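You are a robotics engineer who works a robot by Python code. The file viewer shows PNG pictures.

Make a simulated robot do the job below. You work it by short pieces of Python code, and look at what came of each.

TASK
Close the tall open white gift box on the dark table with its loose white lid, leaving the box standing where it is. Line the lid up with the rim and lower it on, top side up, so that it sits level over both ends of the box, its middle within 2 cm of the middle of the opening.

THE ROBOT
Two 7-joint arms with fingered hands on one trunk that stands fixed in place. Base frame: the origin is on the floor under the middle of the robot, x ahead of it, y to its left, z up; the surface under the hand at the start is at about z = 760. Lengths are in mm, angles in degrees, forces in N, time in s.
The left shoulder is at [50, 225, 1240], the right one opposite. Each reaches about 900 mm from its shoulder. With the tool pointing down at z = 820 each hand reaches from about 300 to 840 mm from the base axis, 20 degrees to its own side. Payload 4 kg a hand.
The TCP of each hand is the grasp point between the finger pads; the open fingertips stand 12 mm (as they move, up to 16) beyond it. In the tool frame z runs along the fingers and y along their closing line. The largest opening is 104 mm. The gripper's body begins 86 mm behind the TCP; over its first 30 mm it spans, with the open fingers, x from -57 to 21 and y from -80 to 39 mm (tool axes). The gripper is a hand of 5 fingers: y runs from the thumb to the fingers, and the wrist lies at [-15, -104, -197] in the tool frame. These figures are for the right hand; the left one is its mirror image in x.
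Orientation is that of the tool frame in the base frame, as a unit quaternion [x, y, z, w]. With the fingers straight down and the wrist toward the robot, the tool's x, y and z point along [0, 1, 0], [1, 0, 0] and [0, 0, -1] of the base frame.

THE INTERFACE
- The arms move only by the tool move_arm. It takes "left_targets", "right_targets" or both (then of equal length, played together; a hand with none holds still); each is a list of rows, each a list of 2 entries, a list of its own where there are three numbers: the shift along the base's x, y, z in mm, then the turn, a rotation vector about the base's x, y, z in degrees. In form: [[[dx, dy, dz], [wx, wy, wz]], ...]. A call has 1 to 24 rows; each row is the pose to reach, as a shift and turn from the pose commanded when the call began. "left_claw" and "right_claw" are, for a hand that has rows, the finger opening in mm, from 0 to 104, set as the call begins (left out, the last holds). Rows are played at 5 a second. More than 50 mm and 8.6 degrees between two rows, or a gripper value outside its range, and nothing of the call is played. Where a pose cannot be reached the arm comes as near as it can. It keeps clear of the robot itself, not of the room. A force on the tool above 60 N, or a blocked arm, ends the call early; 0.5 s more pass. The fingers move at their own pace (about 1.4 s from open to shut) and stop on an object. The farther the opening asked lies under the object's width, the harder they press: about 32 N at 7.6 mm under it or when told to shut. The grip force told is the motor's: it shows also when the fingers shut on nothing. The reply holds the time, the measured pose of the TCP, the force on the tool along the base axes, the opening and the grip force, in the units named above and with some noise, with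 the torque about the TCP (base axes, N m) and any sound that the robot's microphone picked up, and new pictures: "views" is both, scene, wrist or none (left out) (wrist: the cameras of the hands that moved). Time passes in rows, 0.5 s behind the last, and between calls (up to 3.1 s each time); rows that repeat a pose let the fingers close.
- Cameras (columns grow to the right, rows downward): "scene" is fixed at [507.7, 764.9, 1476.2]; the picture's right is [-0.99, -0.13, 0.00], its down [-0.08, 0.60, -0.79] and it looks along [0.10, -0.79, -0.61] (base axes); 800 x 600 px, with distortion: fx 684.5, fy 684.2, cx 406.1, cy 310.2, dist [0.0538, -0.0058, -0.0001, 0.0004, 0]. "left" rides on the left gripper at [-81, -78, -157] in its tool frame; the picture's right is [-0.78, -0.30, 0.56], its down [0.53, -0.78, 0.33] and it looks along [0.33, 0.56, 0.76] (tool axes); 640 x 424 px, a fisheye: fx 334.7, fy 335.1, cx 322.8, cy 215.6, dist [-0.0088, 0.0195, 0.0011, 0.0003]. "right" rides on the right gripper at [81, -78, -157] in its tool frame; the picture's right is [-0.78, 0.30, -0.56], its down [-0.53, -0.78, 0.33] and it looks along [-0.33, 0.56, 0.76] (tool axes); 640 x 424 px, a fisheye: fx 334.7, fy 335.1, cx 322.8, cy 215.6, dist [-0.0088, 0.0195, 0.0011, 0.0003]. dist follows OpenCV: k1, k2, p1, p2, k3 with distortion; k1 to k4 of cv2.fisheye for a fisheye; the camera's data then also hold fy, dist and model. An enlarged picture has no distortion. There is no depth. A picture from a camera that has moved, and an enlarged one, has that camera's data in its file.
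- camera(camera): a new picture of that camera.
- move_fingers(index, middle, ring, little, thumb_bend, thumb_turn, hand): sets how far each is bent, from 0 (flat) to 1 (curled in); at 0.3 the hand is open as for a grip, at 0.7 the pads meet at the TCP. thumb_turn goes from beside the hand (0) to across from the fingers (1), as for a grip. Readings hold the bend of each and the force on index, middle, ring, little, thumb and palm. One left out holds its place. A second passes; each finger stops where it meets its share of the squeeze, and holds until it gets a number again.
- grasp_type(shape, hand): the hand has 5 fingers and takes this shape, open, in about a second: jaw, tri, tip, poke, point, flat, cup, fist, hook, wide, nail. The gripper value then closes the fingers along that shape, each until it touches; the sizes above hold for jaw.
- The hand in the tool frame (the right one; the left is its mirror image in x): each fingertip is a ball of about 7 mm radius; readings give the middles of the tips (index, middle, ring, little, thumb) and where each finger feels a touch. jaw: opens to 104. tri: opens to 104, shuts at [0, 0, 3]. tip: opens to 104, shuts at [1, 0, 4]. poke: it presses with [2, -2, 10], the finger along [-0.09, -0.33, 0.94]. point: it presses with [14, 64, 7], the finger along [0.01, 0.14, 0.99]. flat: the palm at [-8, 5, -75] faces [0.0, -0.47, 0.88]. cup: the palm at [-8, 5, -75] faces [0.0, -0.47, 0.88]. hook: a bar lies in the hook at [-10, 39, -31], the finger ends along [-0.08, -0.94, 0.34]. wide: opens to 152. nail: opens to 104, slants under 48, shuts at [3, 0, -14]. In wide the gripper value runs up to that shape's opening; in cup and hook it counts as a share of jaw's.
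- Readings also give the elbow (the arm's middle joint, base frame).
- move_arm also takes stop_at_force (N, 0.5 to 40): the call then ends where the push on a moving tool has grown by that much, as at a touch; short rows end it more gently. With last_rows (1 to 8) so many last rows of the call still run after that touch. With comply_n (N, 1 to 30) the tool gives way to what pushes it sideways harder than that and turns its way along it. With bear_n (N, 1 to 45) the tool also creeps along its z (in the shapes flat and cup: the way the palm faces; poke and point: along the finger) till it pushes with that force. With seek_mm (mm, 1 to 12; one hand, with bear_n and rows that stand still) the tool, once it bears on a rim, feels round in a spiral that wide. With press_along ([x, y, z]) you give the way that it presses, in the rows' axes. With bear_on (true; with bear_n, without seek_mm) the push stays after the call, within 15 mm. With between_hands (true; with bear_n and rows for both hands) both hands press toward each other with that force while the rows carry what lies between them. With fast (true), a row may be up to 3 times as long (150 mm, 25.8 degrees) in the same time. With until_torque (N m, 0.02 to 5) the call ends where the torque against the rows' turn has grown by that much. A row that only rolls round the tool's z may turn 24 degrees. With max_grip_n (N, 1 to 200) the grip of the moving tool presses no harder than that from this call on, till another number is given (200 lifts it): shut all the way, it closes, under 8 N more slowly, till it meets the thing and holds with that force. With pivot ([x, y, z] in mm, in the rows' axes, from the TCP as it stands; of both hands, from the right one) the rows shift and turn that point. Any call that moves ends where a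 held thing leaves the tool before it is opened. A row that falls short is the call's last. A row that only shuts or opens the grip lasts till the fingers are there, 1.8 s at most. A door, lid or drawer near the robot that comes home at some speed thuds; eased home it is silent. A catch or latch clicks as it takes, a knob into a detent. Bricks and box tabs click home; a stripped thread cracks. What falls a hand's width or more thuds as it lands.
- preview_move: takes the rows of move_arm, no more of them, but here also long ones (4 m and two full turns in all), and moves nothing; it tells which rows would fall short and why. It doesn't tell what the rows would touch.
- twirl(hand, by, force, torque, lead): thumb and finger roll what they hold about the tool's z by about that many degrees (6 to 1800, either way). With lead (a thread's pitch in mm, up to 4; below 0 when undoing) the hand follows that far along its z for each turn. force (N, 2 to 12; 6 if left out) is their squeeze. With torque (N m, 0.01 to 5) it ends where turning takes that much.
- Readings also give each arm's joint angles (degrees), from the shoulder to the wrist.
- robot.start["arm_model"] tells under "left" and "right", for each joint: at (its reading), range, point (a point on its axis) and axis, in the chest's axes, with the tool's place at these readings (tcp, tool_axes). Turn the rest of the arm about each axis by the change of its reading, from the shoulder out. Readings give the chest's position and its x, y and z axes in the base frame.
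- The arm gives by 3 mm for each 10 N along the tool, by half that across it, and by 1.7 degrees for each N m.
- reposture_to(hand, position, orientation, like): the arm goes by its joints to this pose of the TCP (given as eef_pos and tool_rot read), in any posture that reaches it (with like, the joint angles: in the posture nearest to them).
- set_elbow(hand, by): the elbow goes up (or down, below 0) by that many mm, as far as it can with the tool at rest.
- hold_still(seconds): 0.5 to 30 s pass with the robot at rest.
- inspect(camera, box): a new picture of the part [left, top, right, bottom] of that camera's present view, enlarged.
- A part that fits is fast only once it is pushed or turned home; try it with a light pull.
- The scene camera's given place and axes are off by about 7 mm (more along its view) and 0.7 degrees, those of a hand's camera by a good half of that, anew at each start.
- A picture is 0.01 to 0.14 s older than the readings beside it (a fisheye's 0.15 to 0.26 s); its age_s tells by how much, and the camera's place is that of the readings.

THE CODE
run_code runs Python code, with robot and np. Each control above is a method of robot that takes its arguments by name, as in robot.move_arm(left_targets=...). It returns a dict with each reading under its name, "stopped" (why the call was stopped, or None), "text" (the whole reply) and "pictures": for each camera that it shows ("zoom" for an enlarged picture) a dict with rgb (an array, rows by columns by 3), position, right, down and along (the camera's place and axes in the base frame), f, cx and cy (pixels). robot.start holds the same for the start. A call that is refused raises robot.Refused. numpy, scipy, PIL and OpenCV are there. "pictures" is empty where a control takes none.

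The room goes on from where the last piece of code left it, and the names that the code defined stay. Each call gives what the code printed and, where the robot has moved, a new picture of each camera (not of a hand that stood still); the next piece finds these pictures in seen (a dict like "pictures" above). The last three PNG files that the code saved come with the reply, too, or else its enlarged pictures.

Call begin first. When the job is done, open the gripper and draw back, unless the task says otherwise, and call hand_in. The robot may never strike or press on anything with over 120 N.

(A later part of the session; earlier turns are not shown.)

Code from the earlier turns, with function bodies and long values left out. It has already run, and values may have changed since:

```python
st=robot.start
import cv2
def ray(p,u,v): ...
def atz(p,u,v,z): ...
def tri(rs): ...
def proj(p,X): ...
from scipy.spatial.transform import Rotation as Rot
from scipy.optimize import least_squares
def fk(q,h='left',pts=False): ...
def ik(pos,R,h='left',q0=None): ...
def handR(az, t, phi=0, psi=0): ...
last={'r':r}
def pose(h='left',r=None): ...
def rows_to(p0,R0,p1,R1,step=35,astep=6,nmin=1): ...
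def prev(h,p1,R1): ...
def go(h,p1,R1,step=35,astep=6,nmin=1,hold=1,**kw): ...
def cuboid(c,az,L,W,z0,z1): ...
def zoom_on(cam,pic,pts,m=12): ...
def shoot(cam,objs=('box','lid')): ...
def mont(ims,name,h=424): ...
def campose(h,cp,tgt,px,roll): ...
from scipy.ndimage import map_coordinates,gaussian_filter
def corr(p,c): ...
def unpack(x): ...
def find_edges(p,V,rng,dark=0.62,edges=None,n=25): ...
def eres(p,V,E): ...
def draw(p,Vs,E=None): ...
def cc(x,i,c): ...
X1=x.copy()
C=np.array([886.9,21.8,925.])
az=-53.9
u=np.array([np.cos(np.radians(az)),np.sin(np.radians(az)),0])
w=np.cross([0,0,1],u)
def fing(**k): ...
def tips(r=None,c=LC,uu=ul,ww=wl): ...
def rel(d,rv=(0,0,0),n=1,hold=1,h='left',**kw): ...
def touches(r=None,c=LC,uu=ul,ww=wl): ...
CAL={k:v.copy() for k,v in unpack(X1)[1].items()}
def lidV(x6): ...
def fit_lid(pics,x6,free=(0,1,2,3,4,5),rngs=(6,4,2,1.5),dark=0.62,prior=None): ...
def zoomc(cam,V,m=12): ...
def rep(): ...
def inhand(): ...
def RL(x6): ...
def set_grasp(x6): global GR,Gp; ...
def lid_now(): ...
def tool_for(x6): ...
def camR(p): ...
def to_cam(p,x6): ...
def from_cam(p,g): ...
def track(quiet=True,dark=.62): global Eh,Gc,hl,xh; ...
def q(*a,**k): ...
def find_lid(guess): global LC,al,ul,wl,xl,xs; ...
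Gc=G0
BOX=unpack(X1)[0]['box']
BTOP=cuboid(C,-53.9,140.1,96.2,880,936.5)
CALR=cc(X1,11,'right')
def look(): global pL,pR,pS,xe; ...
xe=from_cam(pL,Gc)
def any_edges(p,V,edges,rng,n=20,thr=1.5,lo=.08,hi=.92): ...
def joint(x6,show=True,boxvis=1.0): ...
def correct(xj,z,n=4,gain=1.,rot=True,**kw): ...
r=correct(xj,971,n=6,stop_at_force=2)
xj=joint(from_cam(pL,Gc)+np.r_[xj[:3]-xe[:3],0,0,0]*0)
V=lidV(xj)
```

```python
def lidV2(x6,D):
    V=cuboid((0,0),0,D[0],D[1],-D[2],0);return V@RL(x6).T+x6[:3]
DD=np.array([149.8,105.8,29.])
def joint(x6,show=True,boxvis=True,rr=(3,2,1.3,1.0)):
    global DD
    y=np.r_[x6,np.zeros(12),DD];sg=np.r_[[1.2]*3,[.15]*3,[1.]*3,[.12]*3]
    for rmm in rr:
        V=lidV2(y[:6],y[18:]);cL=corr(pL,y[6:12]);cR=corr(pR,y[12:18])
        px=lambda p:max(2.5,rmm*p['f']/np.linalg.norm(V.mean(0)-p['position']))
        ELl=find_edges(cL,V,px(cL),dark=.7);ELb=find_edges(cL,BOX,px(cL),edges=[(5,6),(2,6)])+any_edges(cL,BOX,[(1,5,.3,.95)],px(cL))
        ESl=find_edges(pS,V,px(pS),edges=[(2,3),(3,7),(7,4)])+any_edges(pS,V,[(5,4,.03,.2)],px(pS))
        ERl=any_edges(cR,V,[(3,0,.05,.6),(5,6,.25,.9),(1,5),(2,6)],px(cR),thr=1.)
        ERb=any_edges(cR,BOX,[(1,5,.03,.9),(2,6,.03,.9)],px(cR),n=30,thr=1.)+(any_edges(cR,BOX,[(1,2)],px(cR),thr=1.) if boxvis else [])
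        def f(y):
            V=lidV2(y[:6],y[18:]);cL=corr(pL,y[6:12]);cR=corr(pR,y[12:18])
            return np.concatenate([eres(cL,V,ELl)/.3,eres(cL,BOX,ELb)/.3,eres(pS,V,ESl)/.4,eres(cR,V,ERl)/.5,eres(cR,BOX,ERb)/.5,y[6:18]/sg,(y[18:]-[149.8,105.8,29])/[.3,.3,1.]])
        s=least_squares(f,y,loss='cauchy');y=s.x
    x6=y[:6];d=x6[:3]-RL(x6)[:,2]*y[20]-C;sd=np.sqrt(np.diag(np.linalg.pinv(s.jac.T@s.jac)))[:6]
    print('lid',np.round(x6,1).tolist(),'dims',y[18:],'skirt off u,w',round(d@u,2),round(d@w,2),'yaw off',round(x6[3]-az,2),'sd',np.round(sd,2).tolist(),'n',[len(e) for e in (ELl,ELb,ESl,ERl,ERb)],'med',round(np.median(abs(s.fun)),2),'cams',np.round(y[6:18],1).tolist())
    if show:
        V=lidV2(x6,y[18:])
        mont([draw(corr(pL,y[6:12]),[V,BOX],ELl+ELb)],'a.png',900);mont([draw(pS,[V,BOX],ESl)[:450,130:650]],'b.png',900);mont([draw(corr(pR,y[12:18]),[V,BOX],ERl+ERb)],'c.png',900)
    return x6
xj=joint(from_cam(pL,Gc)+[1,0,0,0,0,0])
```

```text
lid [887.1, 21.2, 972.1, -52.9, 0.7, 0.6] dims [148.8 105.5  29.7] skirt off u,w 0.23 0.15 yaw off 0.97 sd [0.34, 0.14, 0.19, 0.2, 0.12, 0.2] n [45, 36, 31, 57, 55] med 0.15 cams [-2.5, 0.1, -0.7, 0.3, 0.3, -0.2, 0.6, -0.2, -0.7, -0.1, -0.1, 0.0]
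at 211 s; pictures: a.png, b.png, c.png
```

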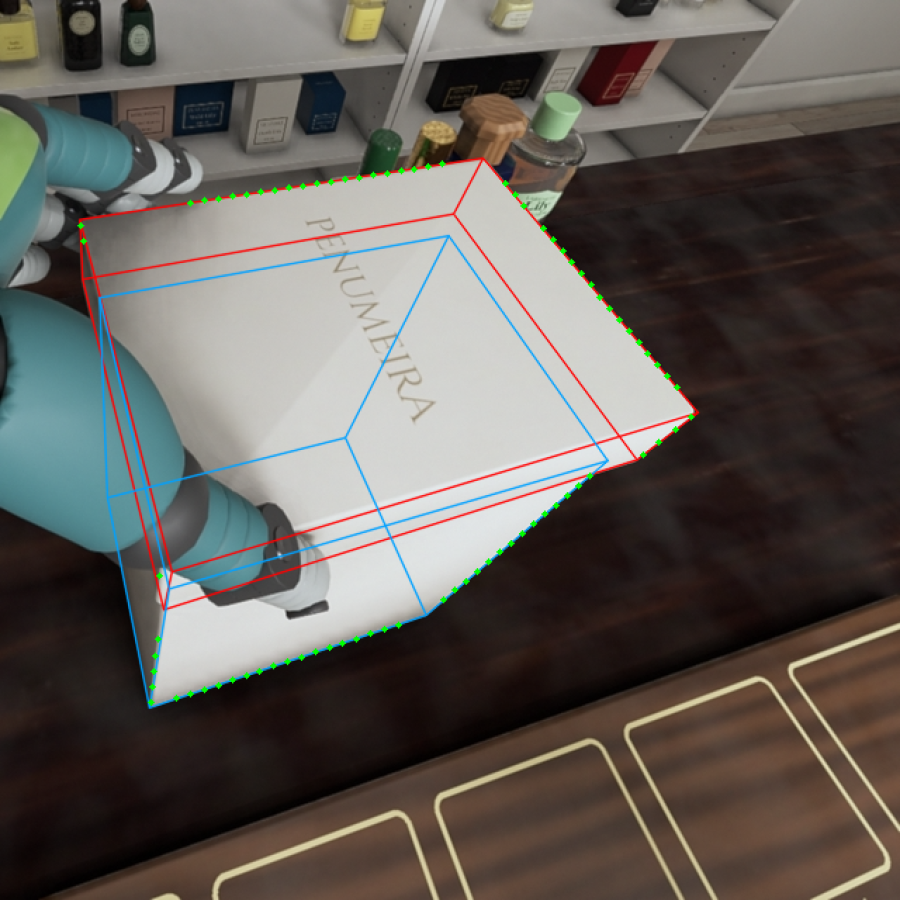

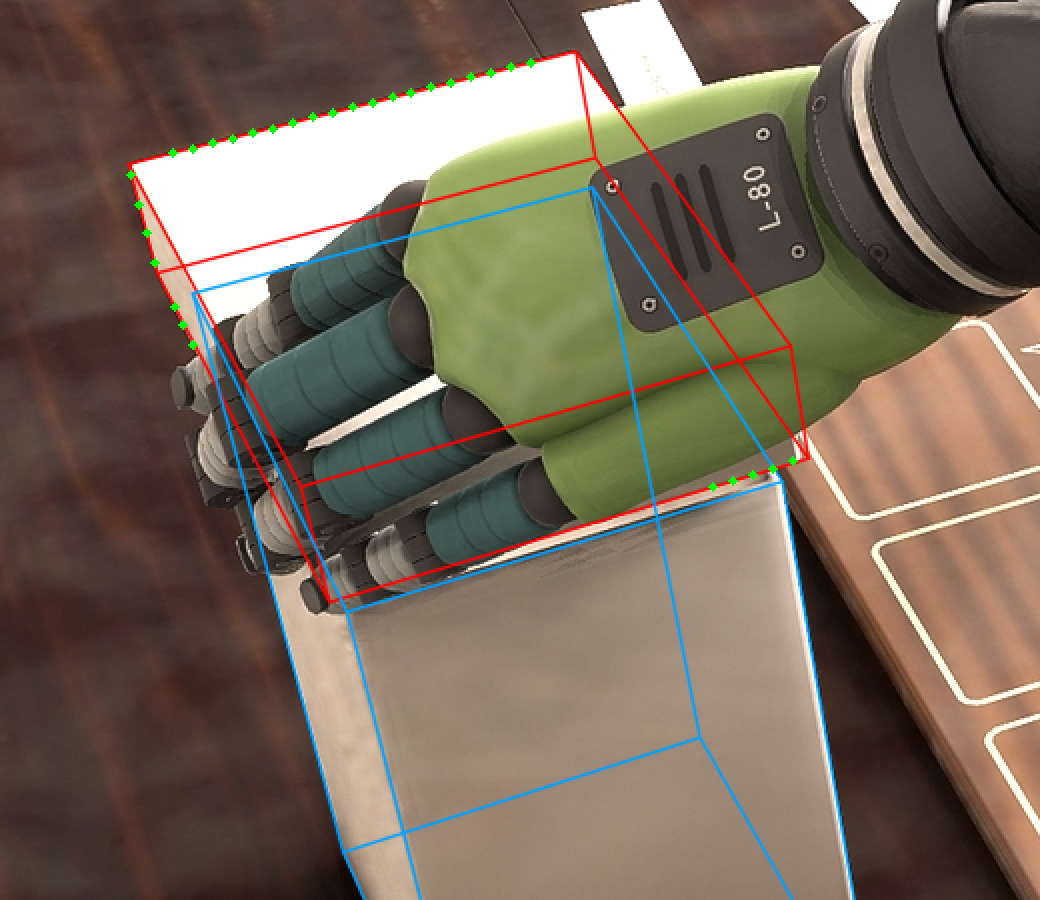

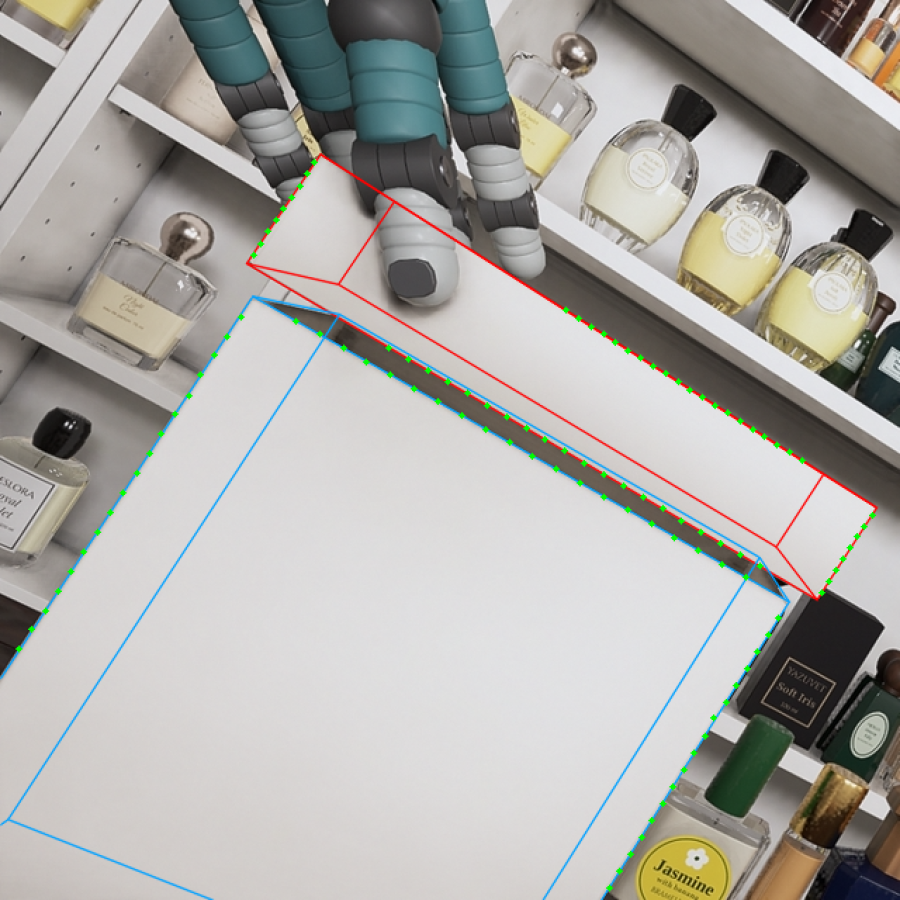

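```python
xm=xj.copy();xm[3]=az+0.6;xm[4]=0.5;xm[5]=0.35
p,R=pose('left');rv=Rot.from_matrix(RL(np.r_[0,0,0,az,0,0])@RL(xm).T).as_rotvec(degrees=True)
piv=xj[:3]-[0,0,29.7]-p
r=rel(-0.2*u-0.3*w+[0,0,-2],rv,n=2,hold=1,pivot=piv.tolist())
r=rel([0,0,-10],n=10,hold=3,stop_at_force=1.5)
print([l for l in r['text'].split('\n') if not l.startswith(('left_','right_','chest'))])
look();xj=joint(from_cam(pL,Gc)+[0.5,0,1,0,0,0],boxvis=False,show=False)
mont([pL['rgb'],pR['rgb']],'m.png',800);mont([pS['rgb']],'m2.png',700)
```

```text
at [855.5, 58.9, 966.7] F [-0.4, 1.3, -0.3] None T [0.01, 0.03, -0.01] ff [0.1, 8.4, 5.8, 0.0, 14.2, 0.0] stop None
at [857.0, 58.0, 956.8] F [0.3, -0.4, 1.0] [0.04, 0.23, -0.21] T [0.02, 0.01, 0.01] ff [0.0, 8.4, 5.7, 0.1, 14.1, 0.0] stop None
['time: 214.9', "left joints allow a turn about the tool's z of: [30.0, -30.0]"]
lid by arm [885.1  22.5 958.  -54.2  -0.1   0.2] lid by left cam [884.7  21.6 959.4 -54.3  -0.3  -0.1]
lid [887.7, 21.7, 959.3, -54.6, -0.0, -0.6] dims [149.6 105.2  28.8] skirt off u,w 0.54 0.29 yaw off -0.7 sd [0.34, 0.15, 0.19, 0.23, 0.14, 0.2] n [43, 37, 30, 57, 34] med 0.21 cams [1.9, -1.5, 1.2, 0.0, -0.2, -0.0, 0.8, -0.1, -0.9, 0.0, 0.0, 0.0]
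at 215 s; pictures: scene, left, m.png, m2.png
```

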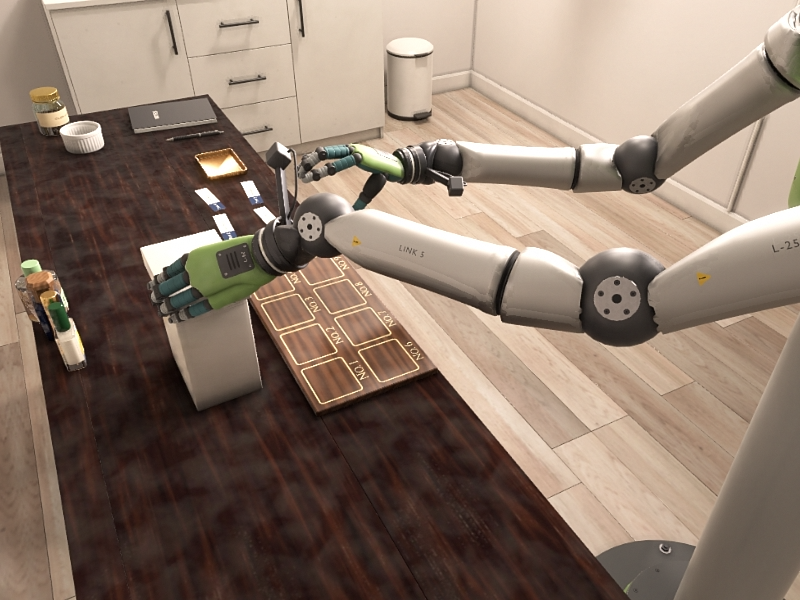

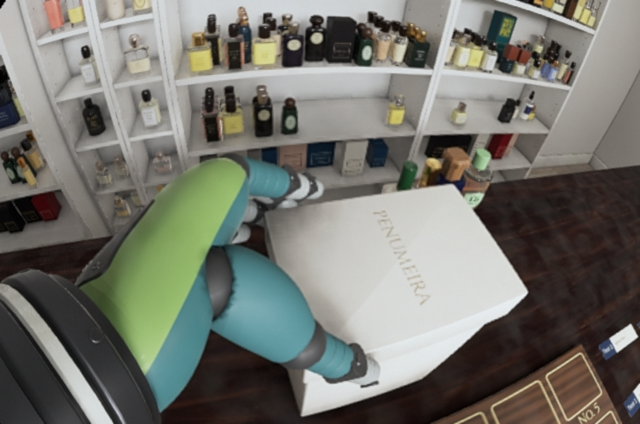

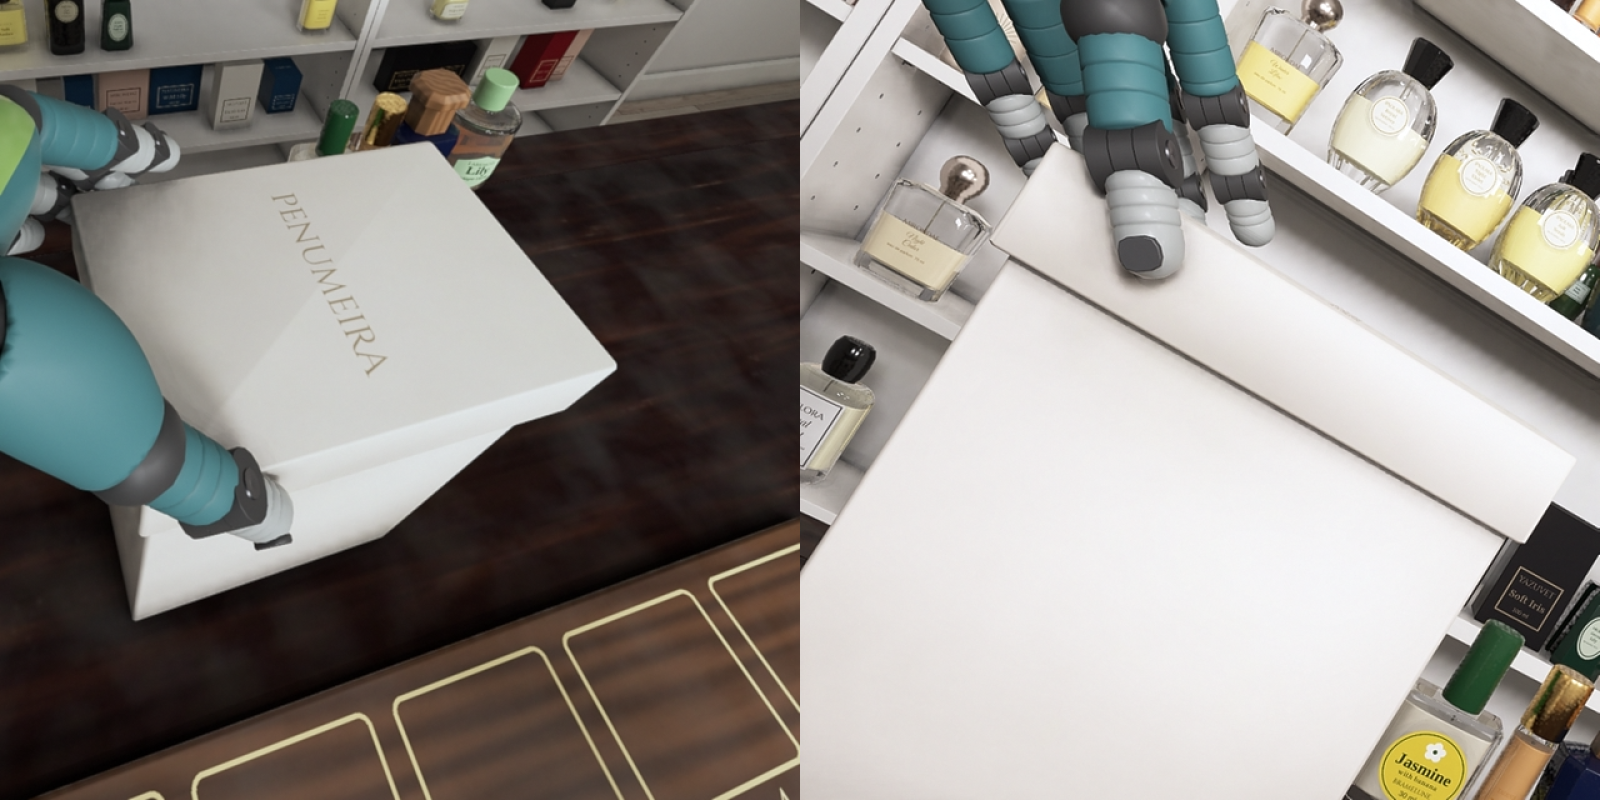

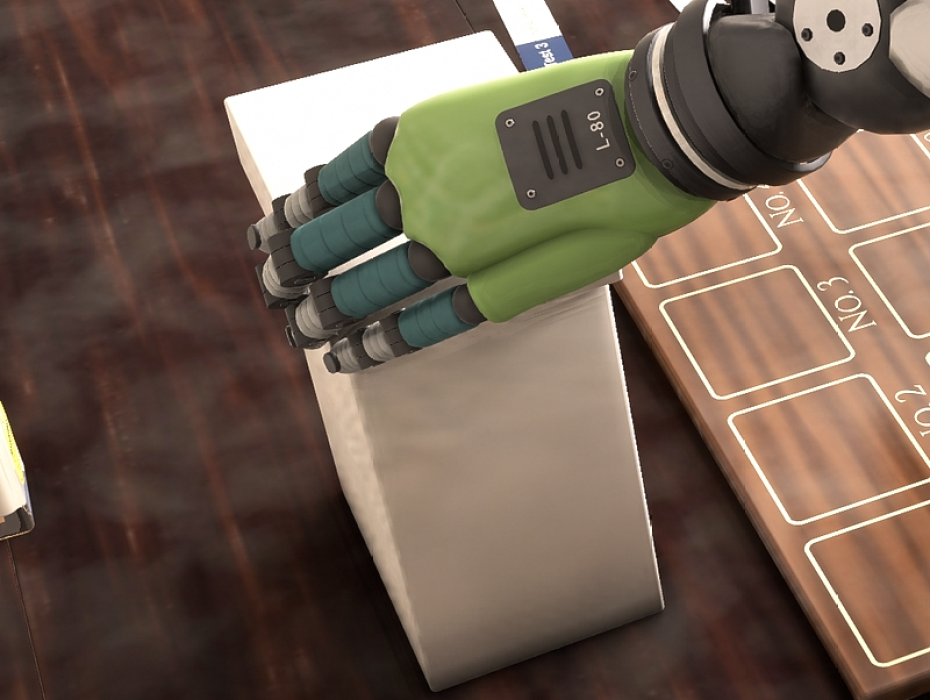

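```python
p,R=pose('left')
r=rel([0,0,-14],(0,0,0.3),n=10,hold=2,stop_at_force=1.5,pivot=(xj[:3]-p).tolist())
if not r['stopped']:
    r=rel([0,0,-9],n=12,hold=3,stop_at_force=1.5)
r=robot.hold_still(seconds=0.6);last['r']=r;print(r['left_mean force'],r['left_ft_torque'],r['left_finger forces'])
look();xj=joint(from_cam(pL,Gc)+[0.5,0,0.5,0,0,0],boxvis=False,show=False)
mont([pL['rgb'],pR['rgb']],'m.png',800);mont([draw(pS,[lidV(xj),BOX])],'m2.png',700)
```

```text
at [855.3, 59.1, 941.8] F [0.4, 0.4, -0.5] [0.01, -0.21, 0.05] T [0.0, 0.0, -0.01] ff [0.0, 8.4, 5.8, 0.0, 14.2, 0.1] stop None
at [857.5, 57.8, 936.0] F [0.4, -1.1, 0.1] None T [0.05, -0.05, 0.01] ff [0.0, 8.5, 5.8, 0.1, 14.4, 0.0] stop stopped in row 11 (left hand): the force on the tool changed by as much as was asked; the commanded pose now lies on the row's line, as far along as the tool got
[-0.27, 0.2, 0.27] [0.02, -0.03, -0.01] [0.1, 8.6, 5.8, 0.0, 14.4, 0.0]
lid by arm [885.6  22.3 937.2 -54.2  -0.1   0.2] lid by left cam [885.8  22.6 938.8 -54.1  -0.1  -0.1]
lid [886.9, 22.0, 940.2, -54.2, -0.1, -0.2] dims [149.5 105.1  29.8] skirt off u,w -0.07 0.0 yaw off -0.26 sd [0.31, 0.16, 0.22, 0.21, 0.15, 0.19] n [43, 37, 33, 60, 26] med 0.18 cams [1.0, -0.8, -0.0, 0.1, 0.1, -0.0, 0.4, 0.3, -0.8, -0.1, -0.0, 0.0]
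at 221 s; pictures: scene, left, m.png, m2.png
```

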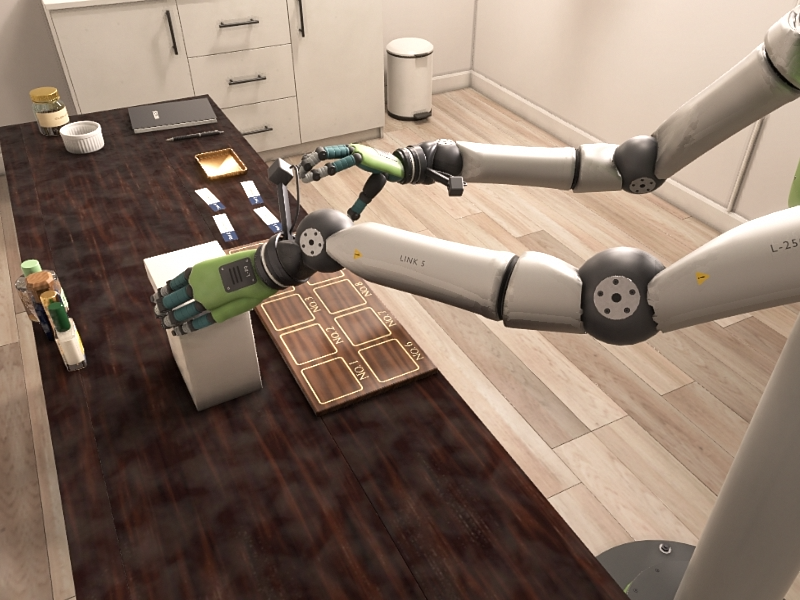

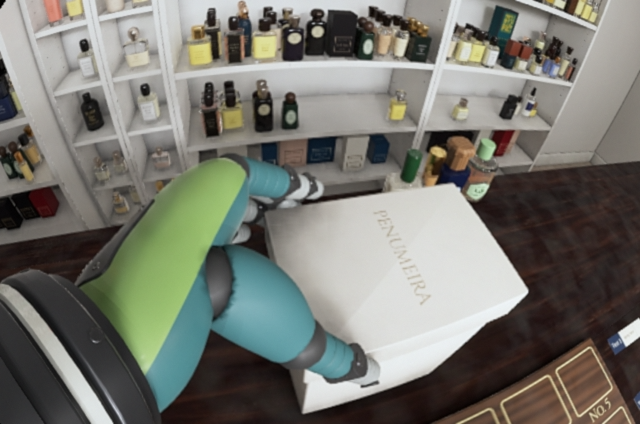

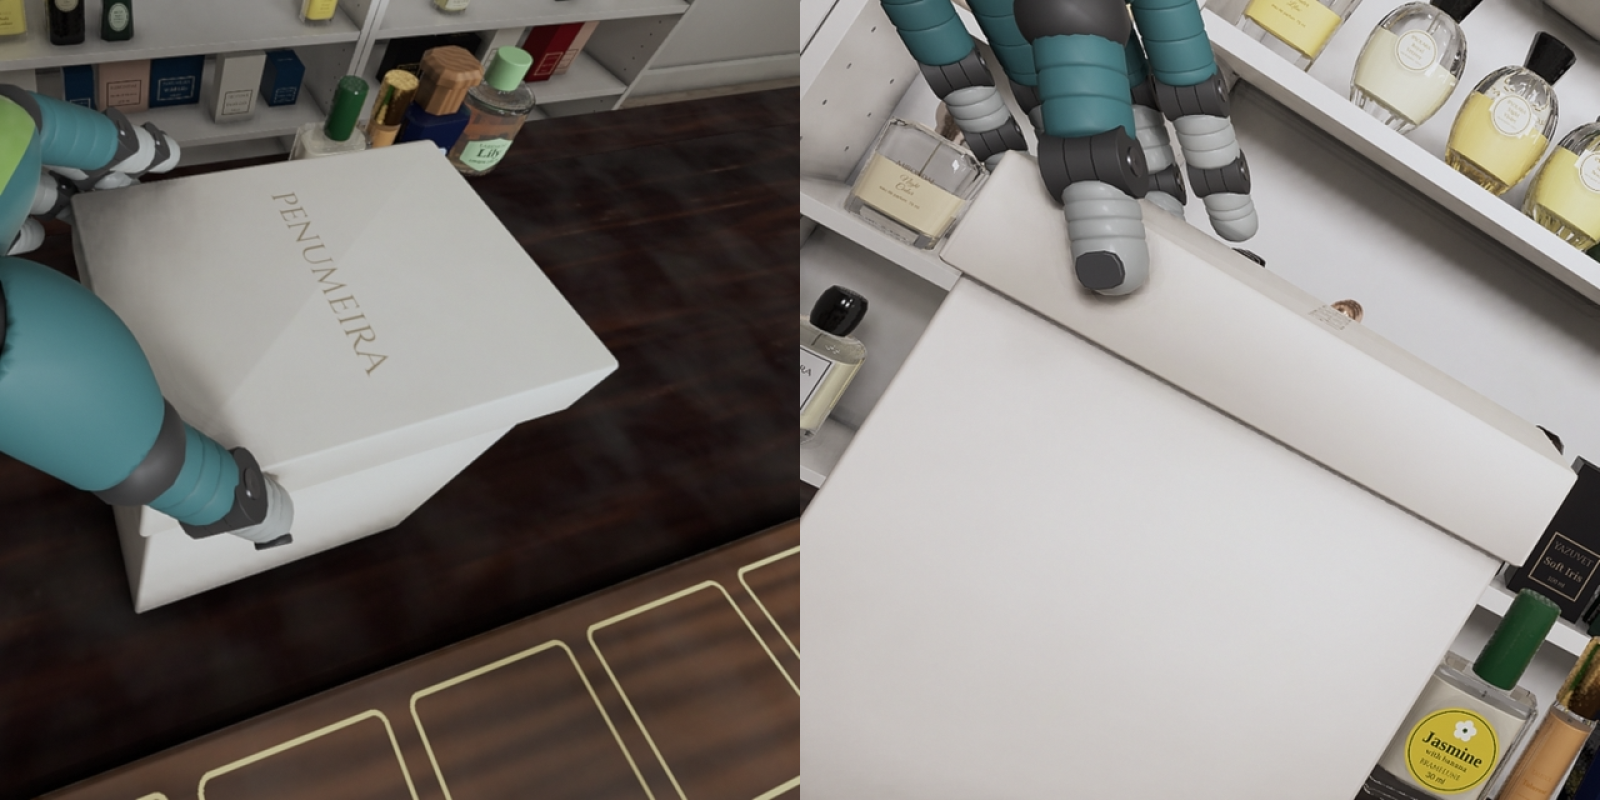

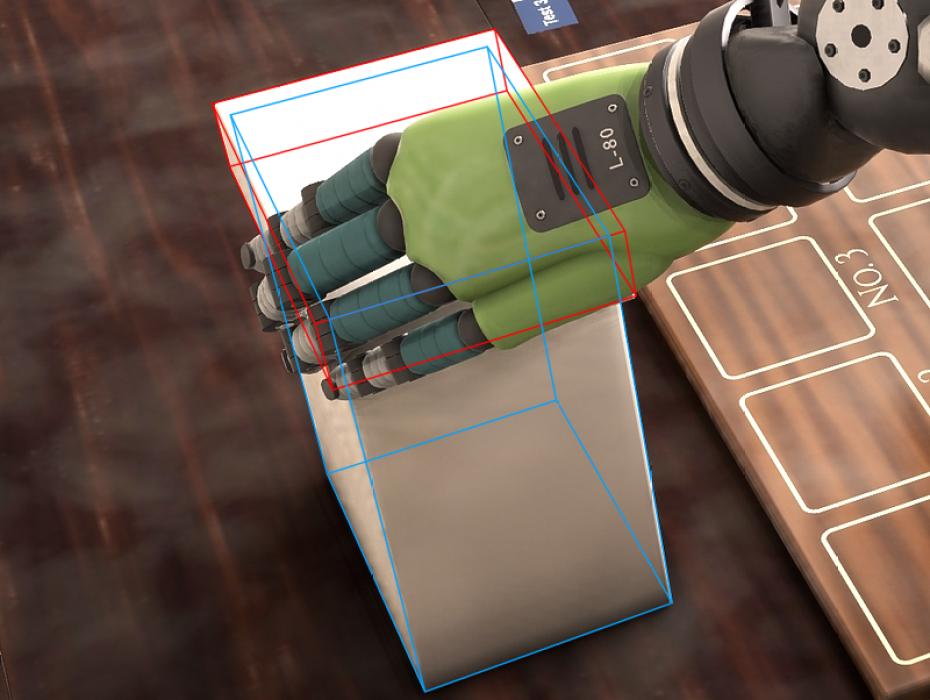

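```python
LC=np.r_[C[:2],0];ul=u;wl=w
r=rel([0,0,0],n=1,hold=7,left_claw=135)
print(r['left_shape']);rep()
look()
mont([pL['rgb'],pR['rgb']],'m.png',800)
```

```text
at [857.5, 57.7, 935.9] F [-0.2, -0.5, -0.1] [0.13, -0.1, 0.12] T [-0.02, 0.02, -0.01] ff [0.0, 0.1, 0.0, 0.0, 0.0, 0.1] stop None
wide
[[-46.8, 70.2, 952.2], [-59.8, 71.9, 940.0], [-74.6, 73.0, 931.0], [-100.0, 67.7, 935.4], [-51.4, -77.2, 933.9]] gap 134.6 grip 0.0
lid by arm [885.5  22.1 937.1 -54.3  -0.1   0.1] lid by left cam [885.8  22.5 938.7 -54.1  -0.2  -0.1]
at 224 s; pictures: scene, left, m.png
```

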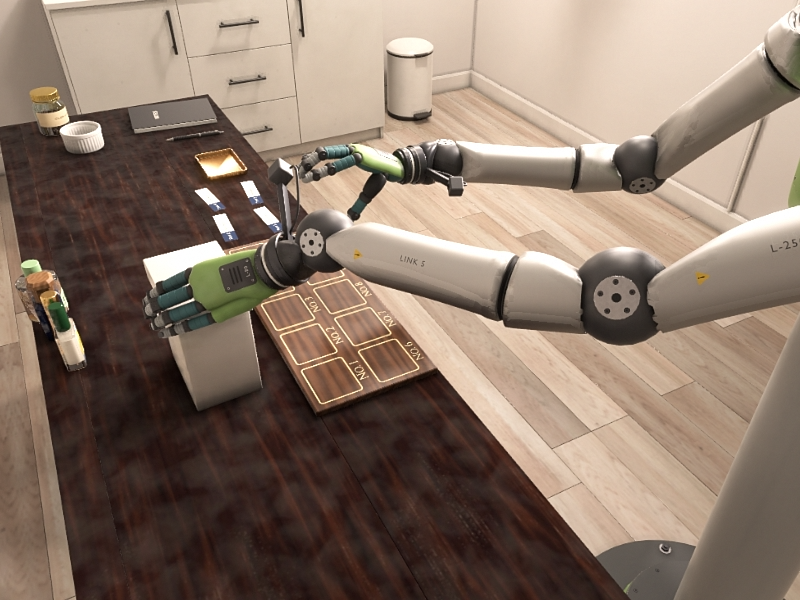

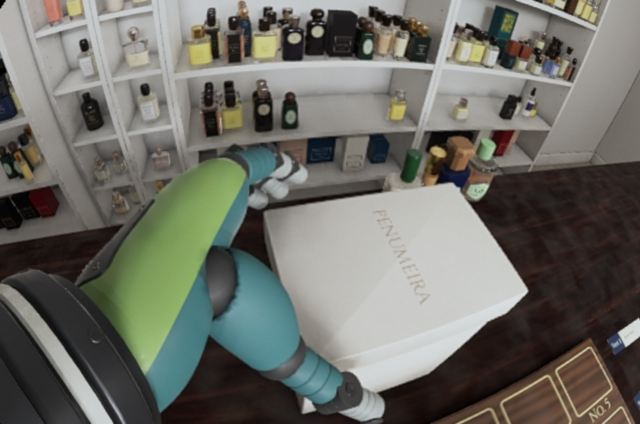

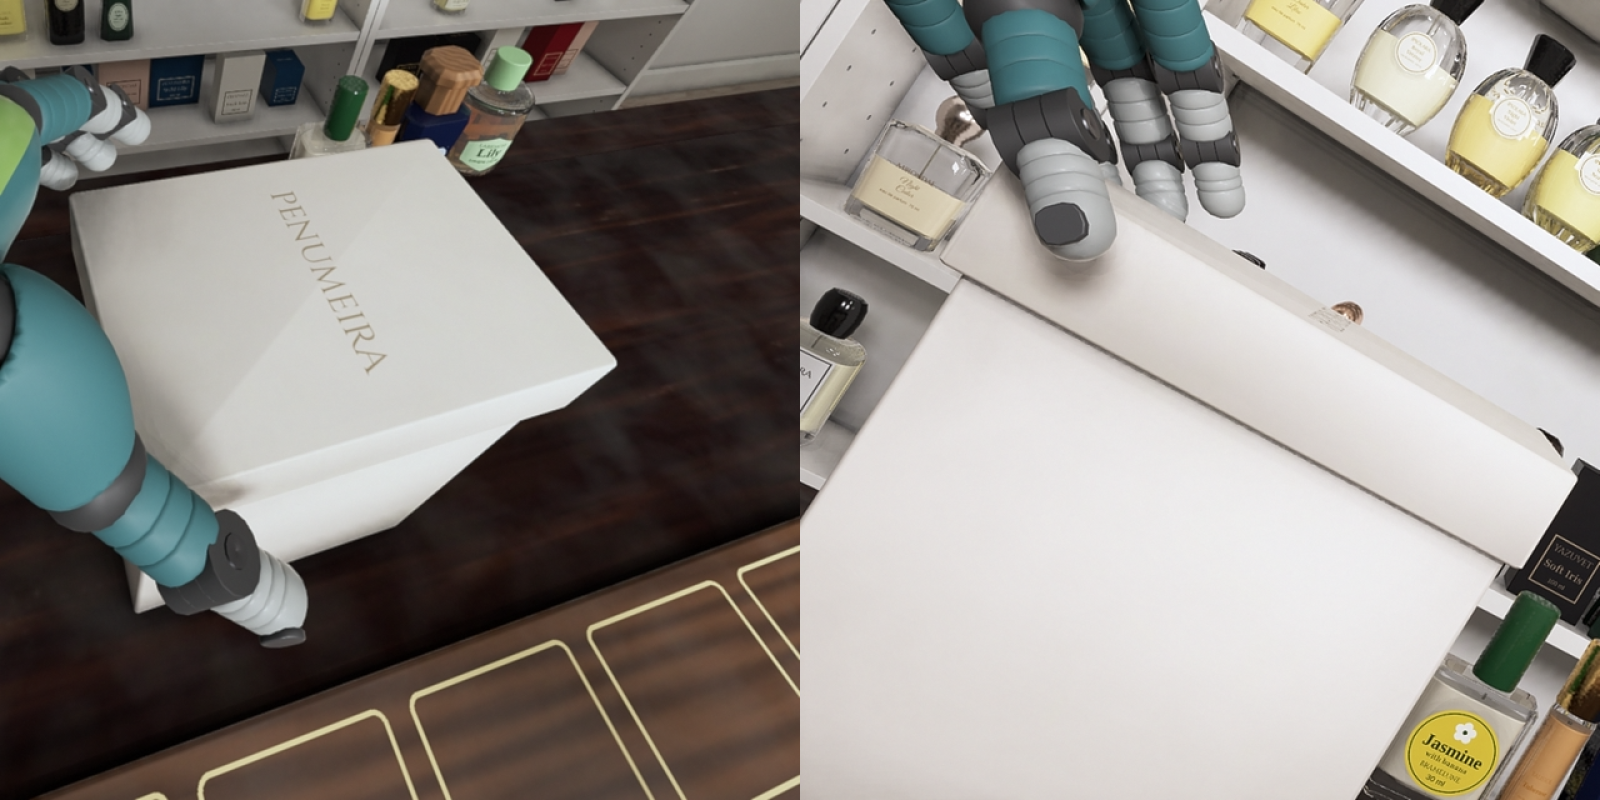

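```python
r=rel(-30*u+[0,0,55],n=6,hold=1,stop_at_force=3)
if not r['stopped']:
    go('left',(600,260,1100),handR(-60,20),step=25,astep=4)
    p,R=pose('right');go('right',p+[-90,-30,110],R,step=25)
    r=robot.hold_still(seconds=2);last['r']=r
    V=lidV(xj);ALL=np.vstack([V,BOX])
    fS=zoomc('scene',ALL);fL=zoomc('left',ALL);fR=zoomc('right',ALL)
    xf,Ef=fit_lid([fS],xj,rngs=(3,2,1.3),prior=(xj,np.array([3,3,3,2,2,2.])))
    d=xf[:3]-C;print('lid centre off the opening (mm)',round(d@u,1),round(d@w,1))
    Eb=find_edges(fS,BOX,5,edges=[(5,6),(4,7),(3,7),(1,5)]);print('box edges vs start (mm)',len(Eb),np.median(abs(eres(fS,BOX,Eb))).round(2))
    mont([draw(fS,[lidV(xf),BOX]),fL['rgb'],fR['rgb']],'m.png',600)
    sc=robot.camera(camera='scene')['pictures']['scene']
    dif=np.abs(cv2.GaussianBlur(sc['rgb'],(3,3),0).astype(int)-cv2.GaussianBlur(st['pictures']['scene']['rgb'],(3,3),0).astype(int)).clip(0,85).astype(np.uint8)*3
    mont([dif],'m2.png',600)
```

```text
at [838.1, 82.4, 989.8] F [-0.2, 0.0, 0.1] None T [0.0, -0.03, 0.01] ff [0.1, 0.0, 0.0, 0.1, 0.0, 0.0] stop None
left at [ 599.   258.7 1102.1] err [-1.  -1.3  2.1] rot err [-0.1 -0.1  0.3] F [-0.2, -0.1, 0.3] stop None
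right at [ 660.  -233.  1053.4] err [1.1 0.4 1.5] rot err [-0.1  0.  -0.2] F [0.0, 0.5, 0.2] stop None
lid [886.6, 23.3, 940.4, -54.1, -0.3, -0.2] n [61] med 0.03 sd [0.51, 1.14, 0.84, 0.14, 0.11, 0.18]
lid centre off the opening (mm) -1.4 0.6
box edges vs start (mm) 55 0.09
at 233 s; pictures: scene, right, left, m.png, m2.png
```

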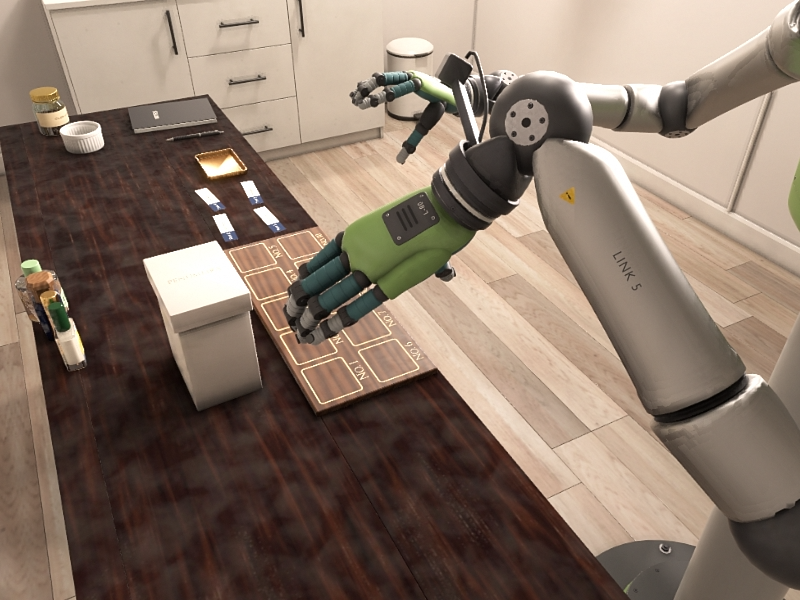

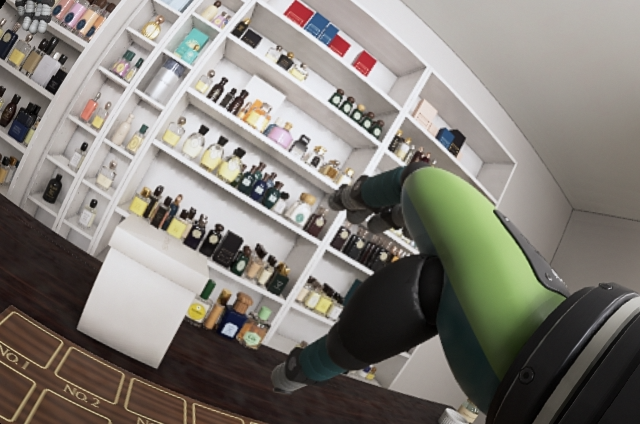

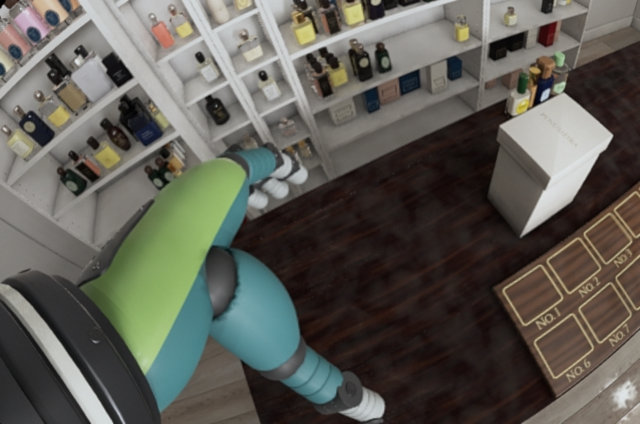

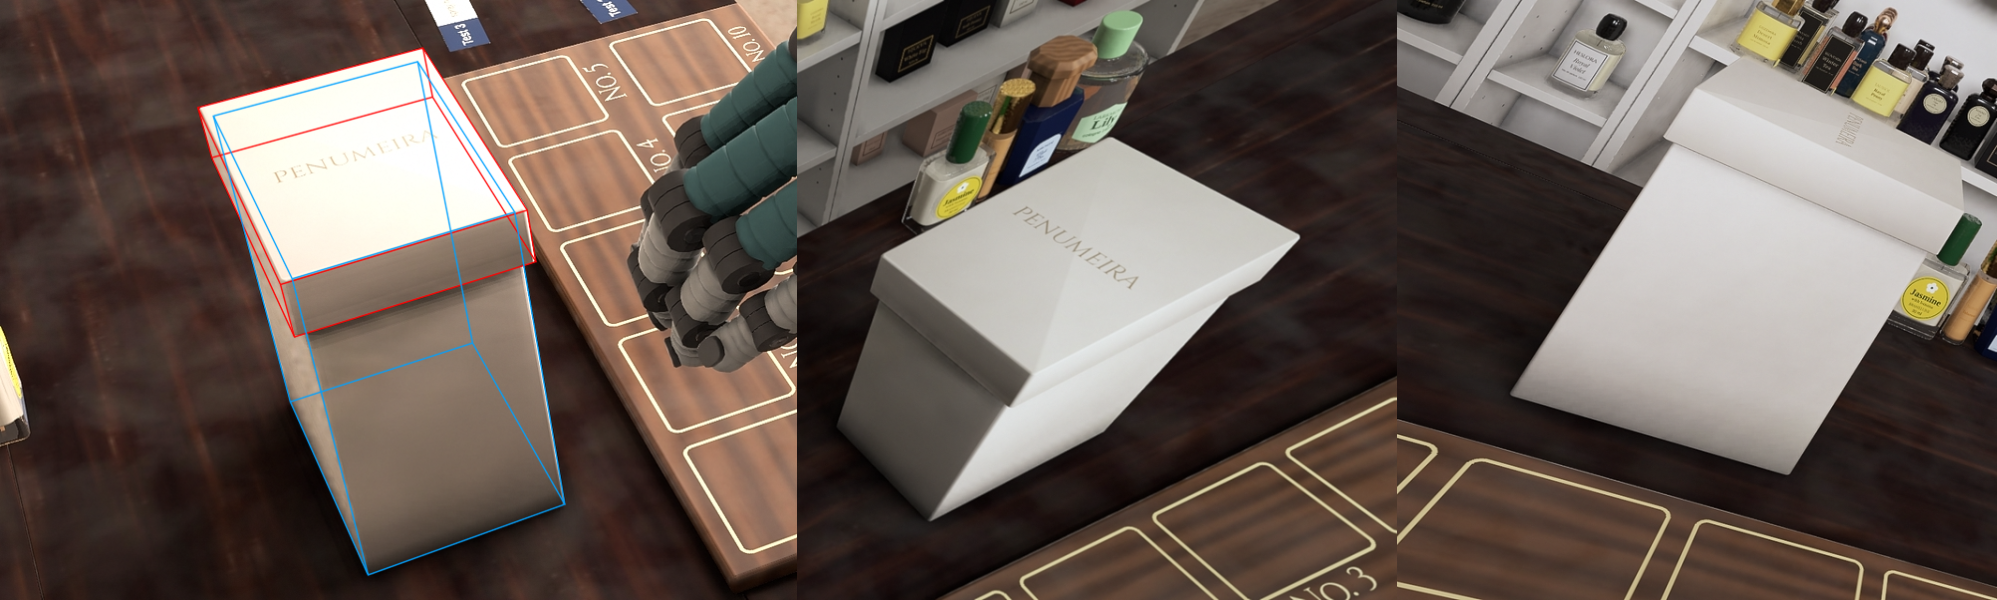

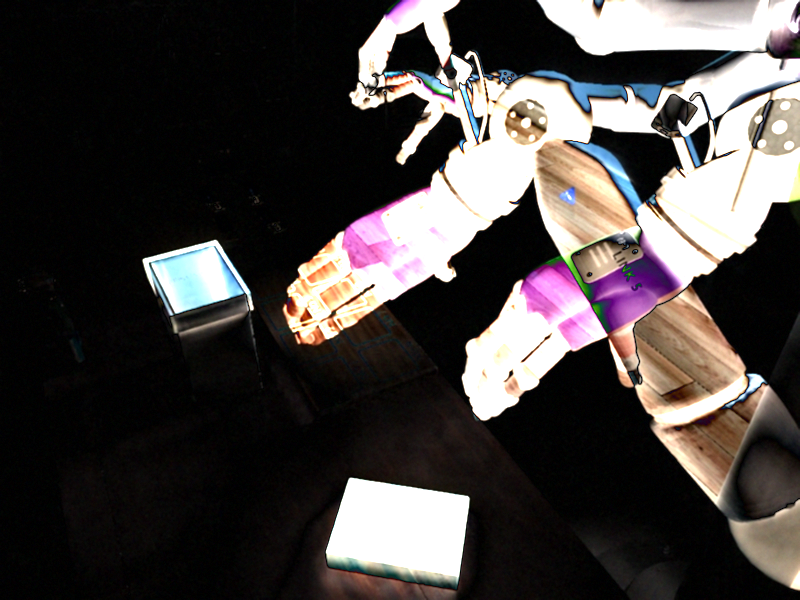

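Request:
hand_in()

```text
Handed in.
```

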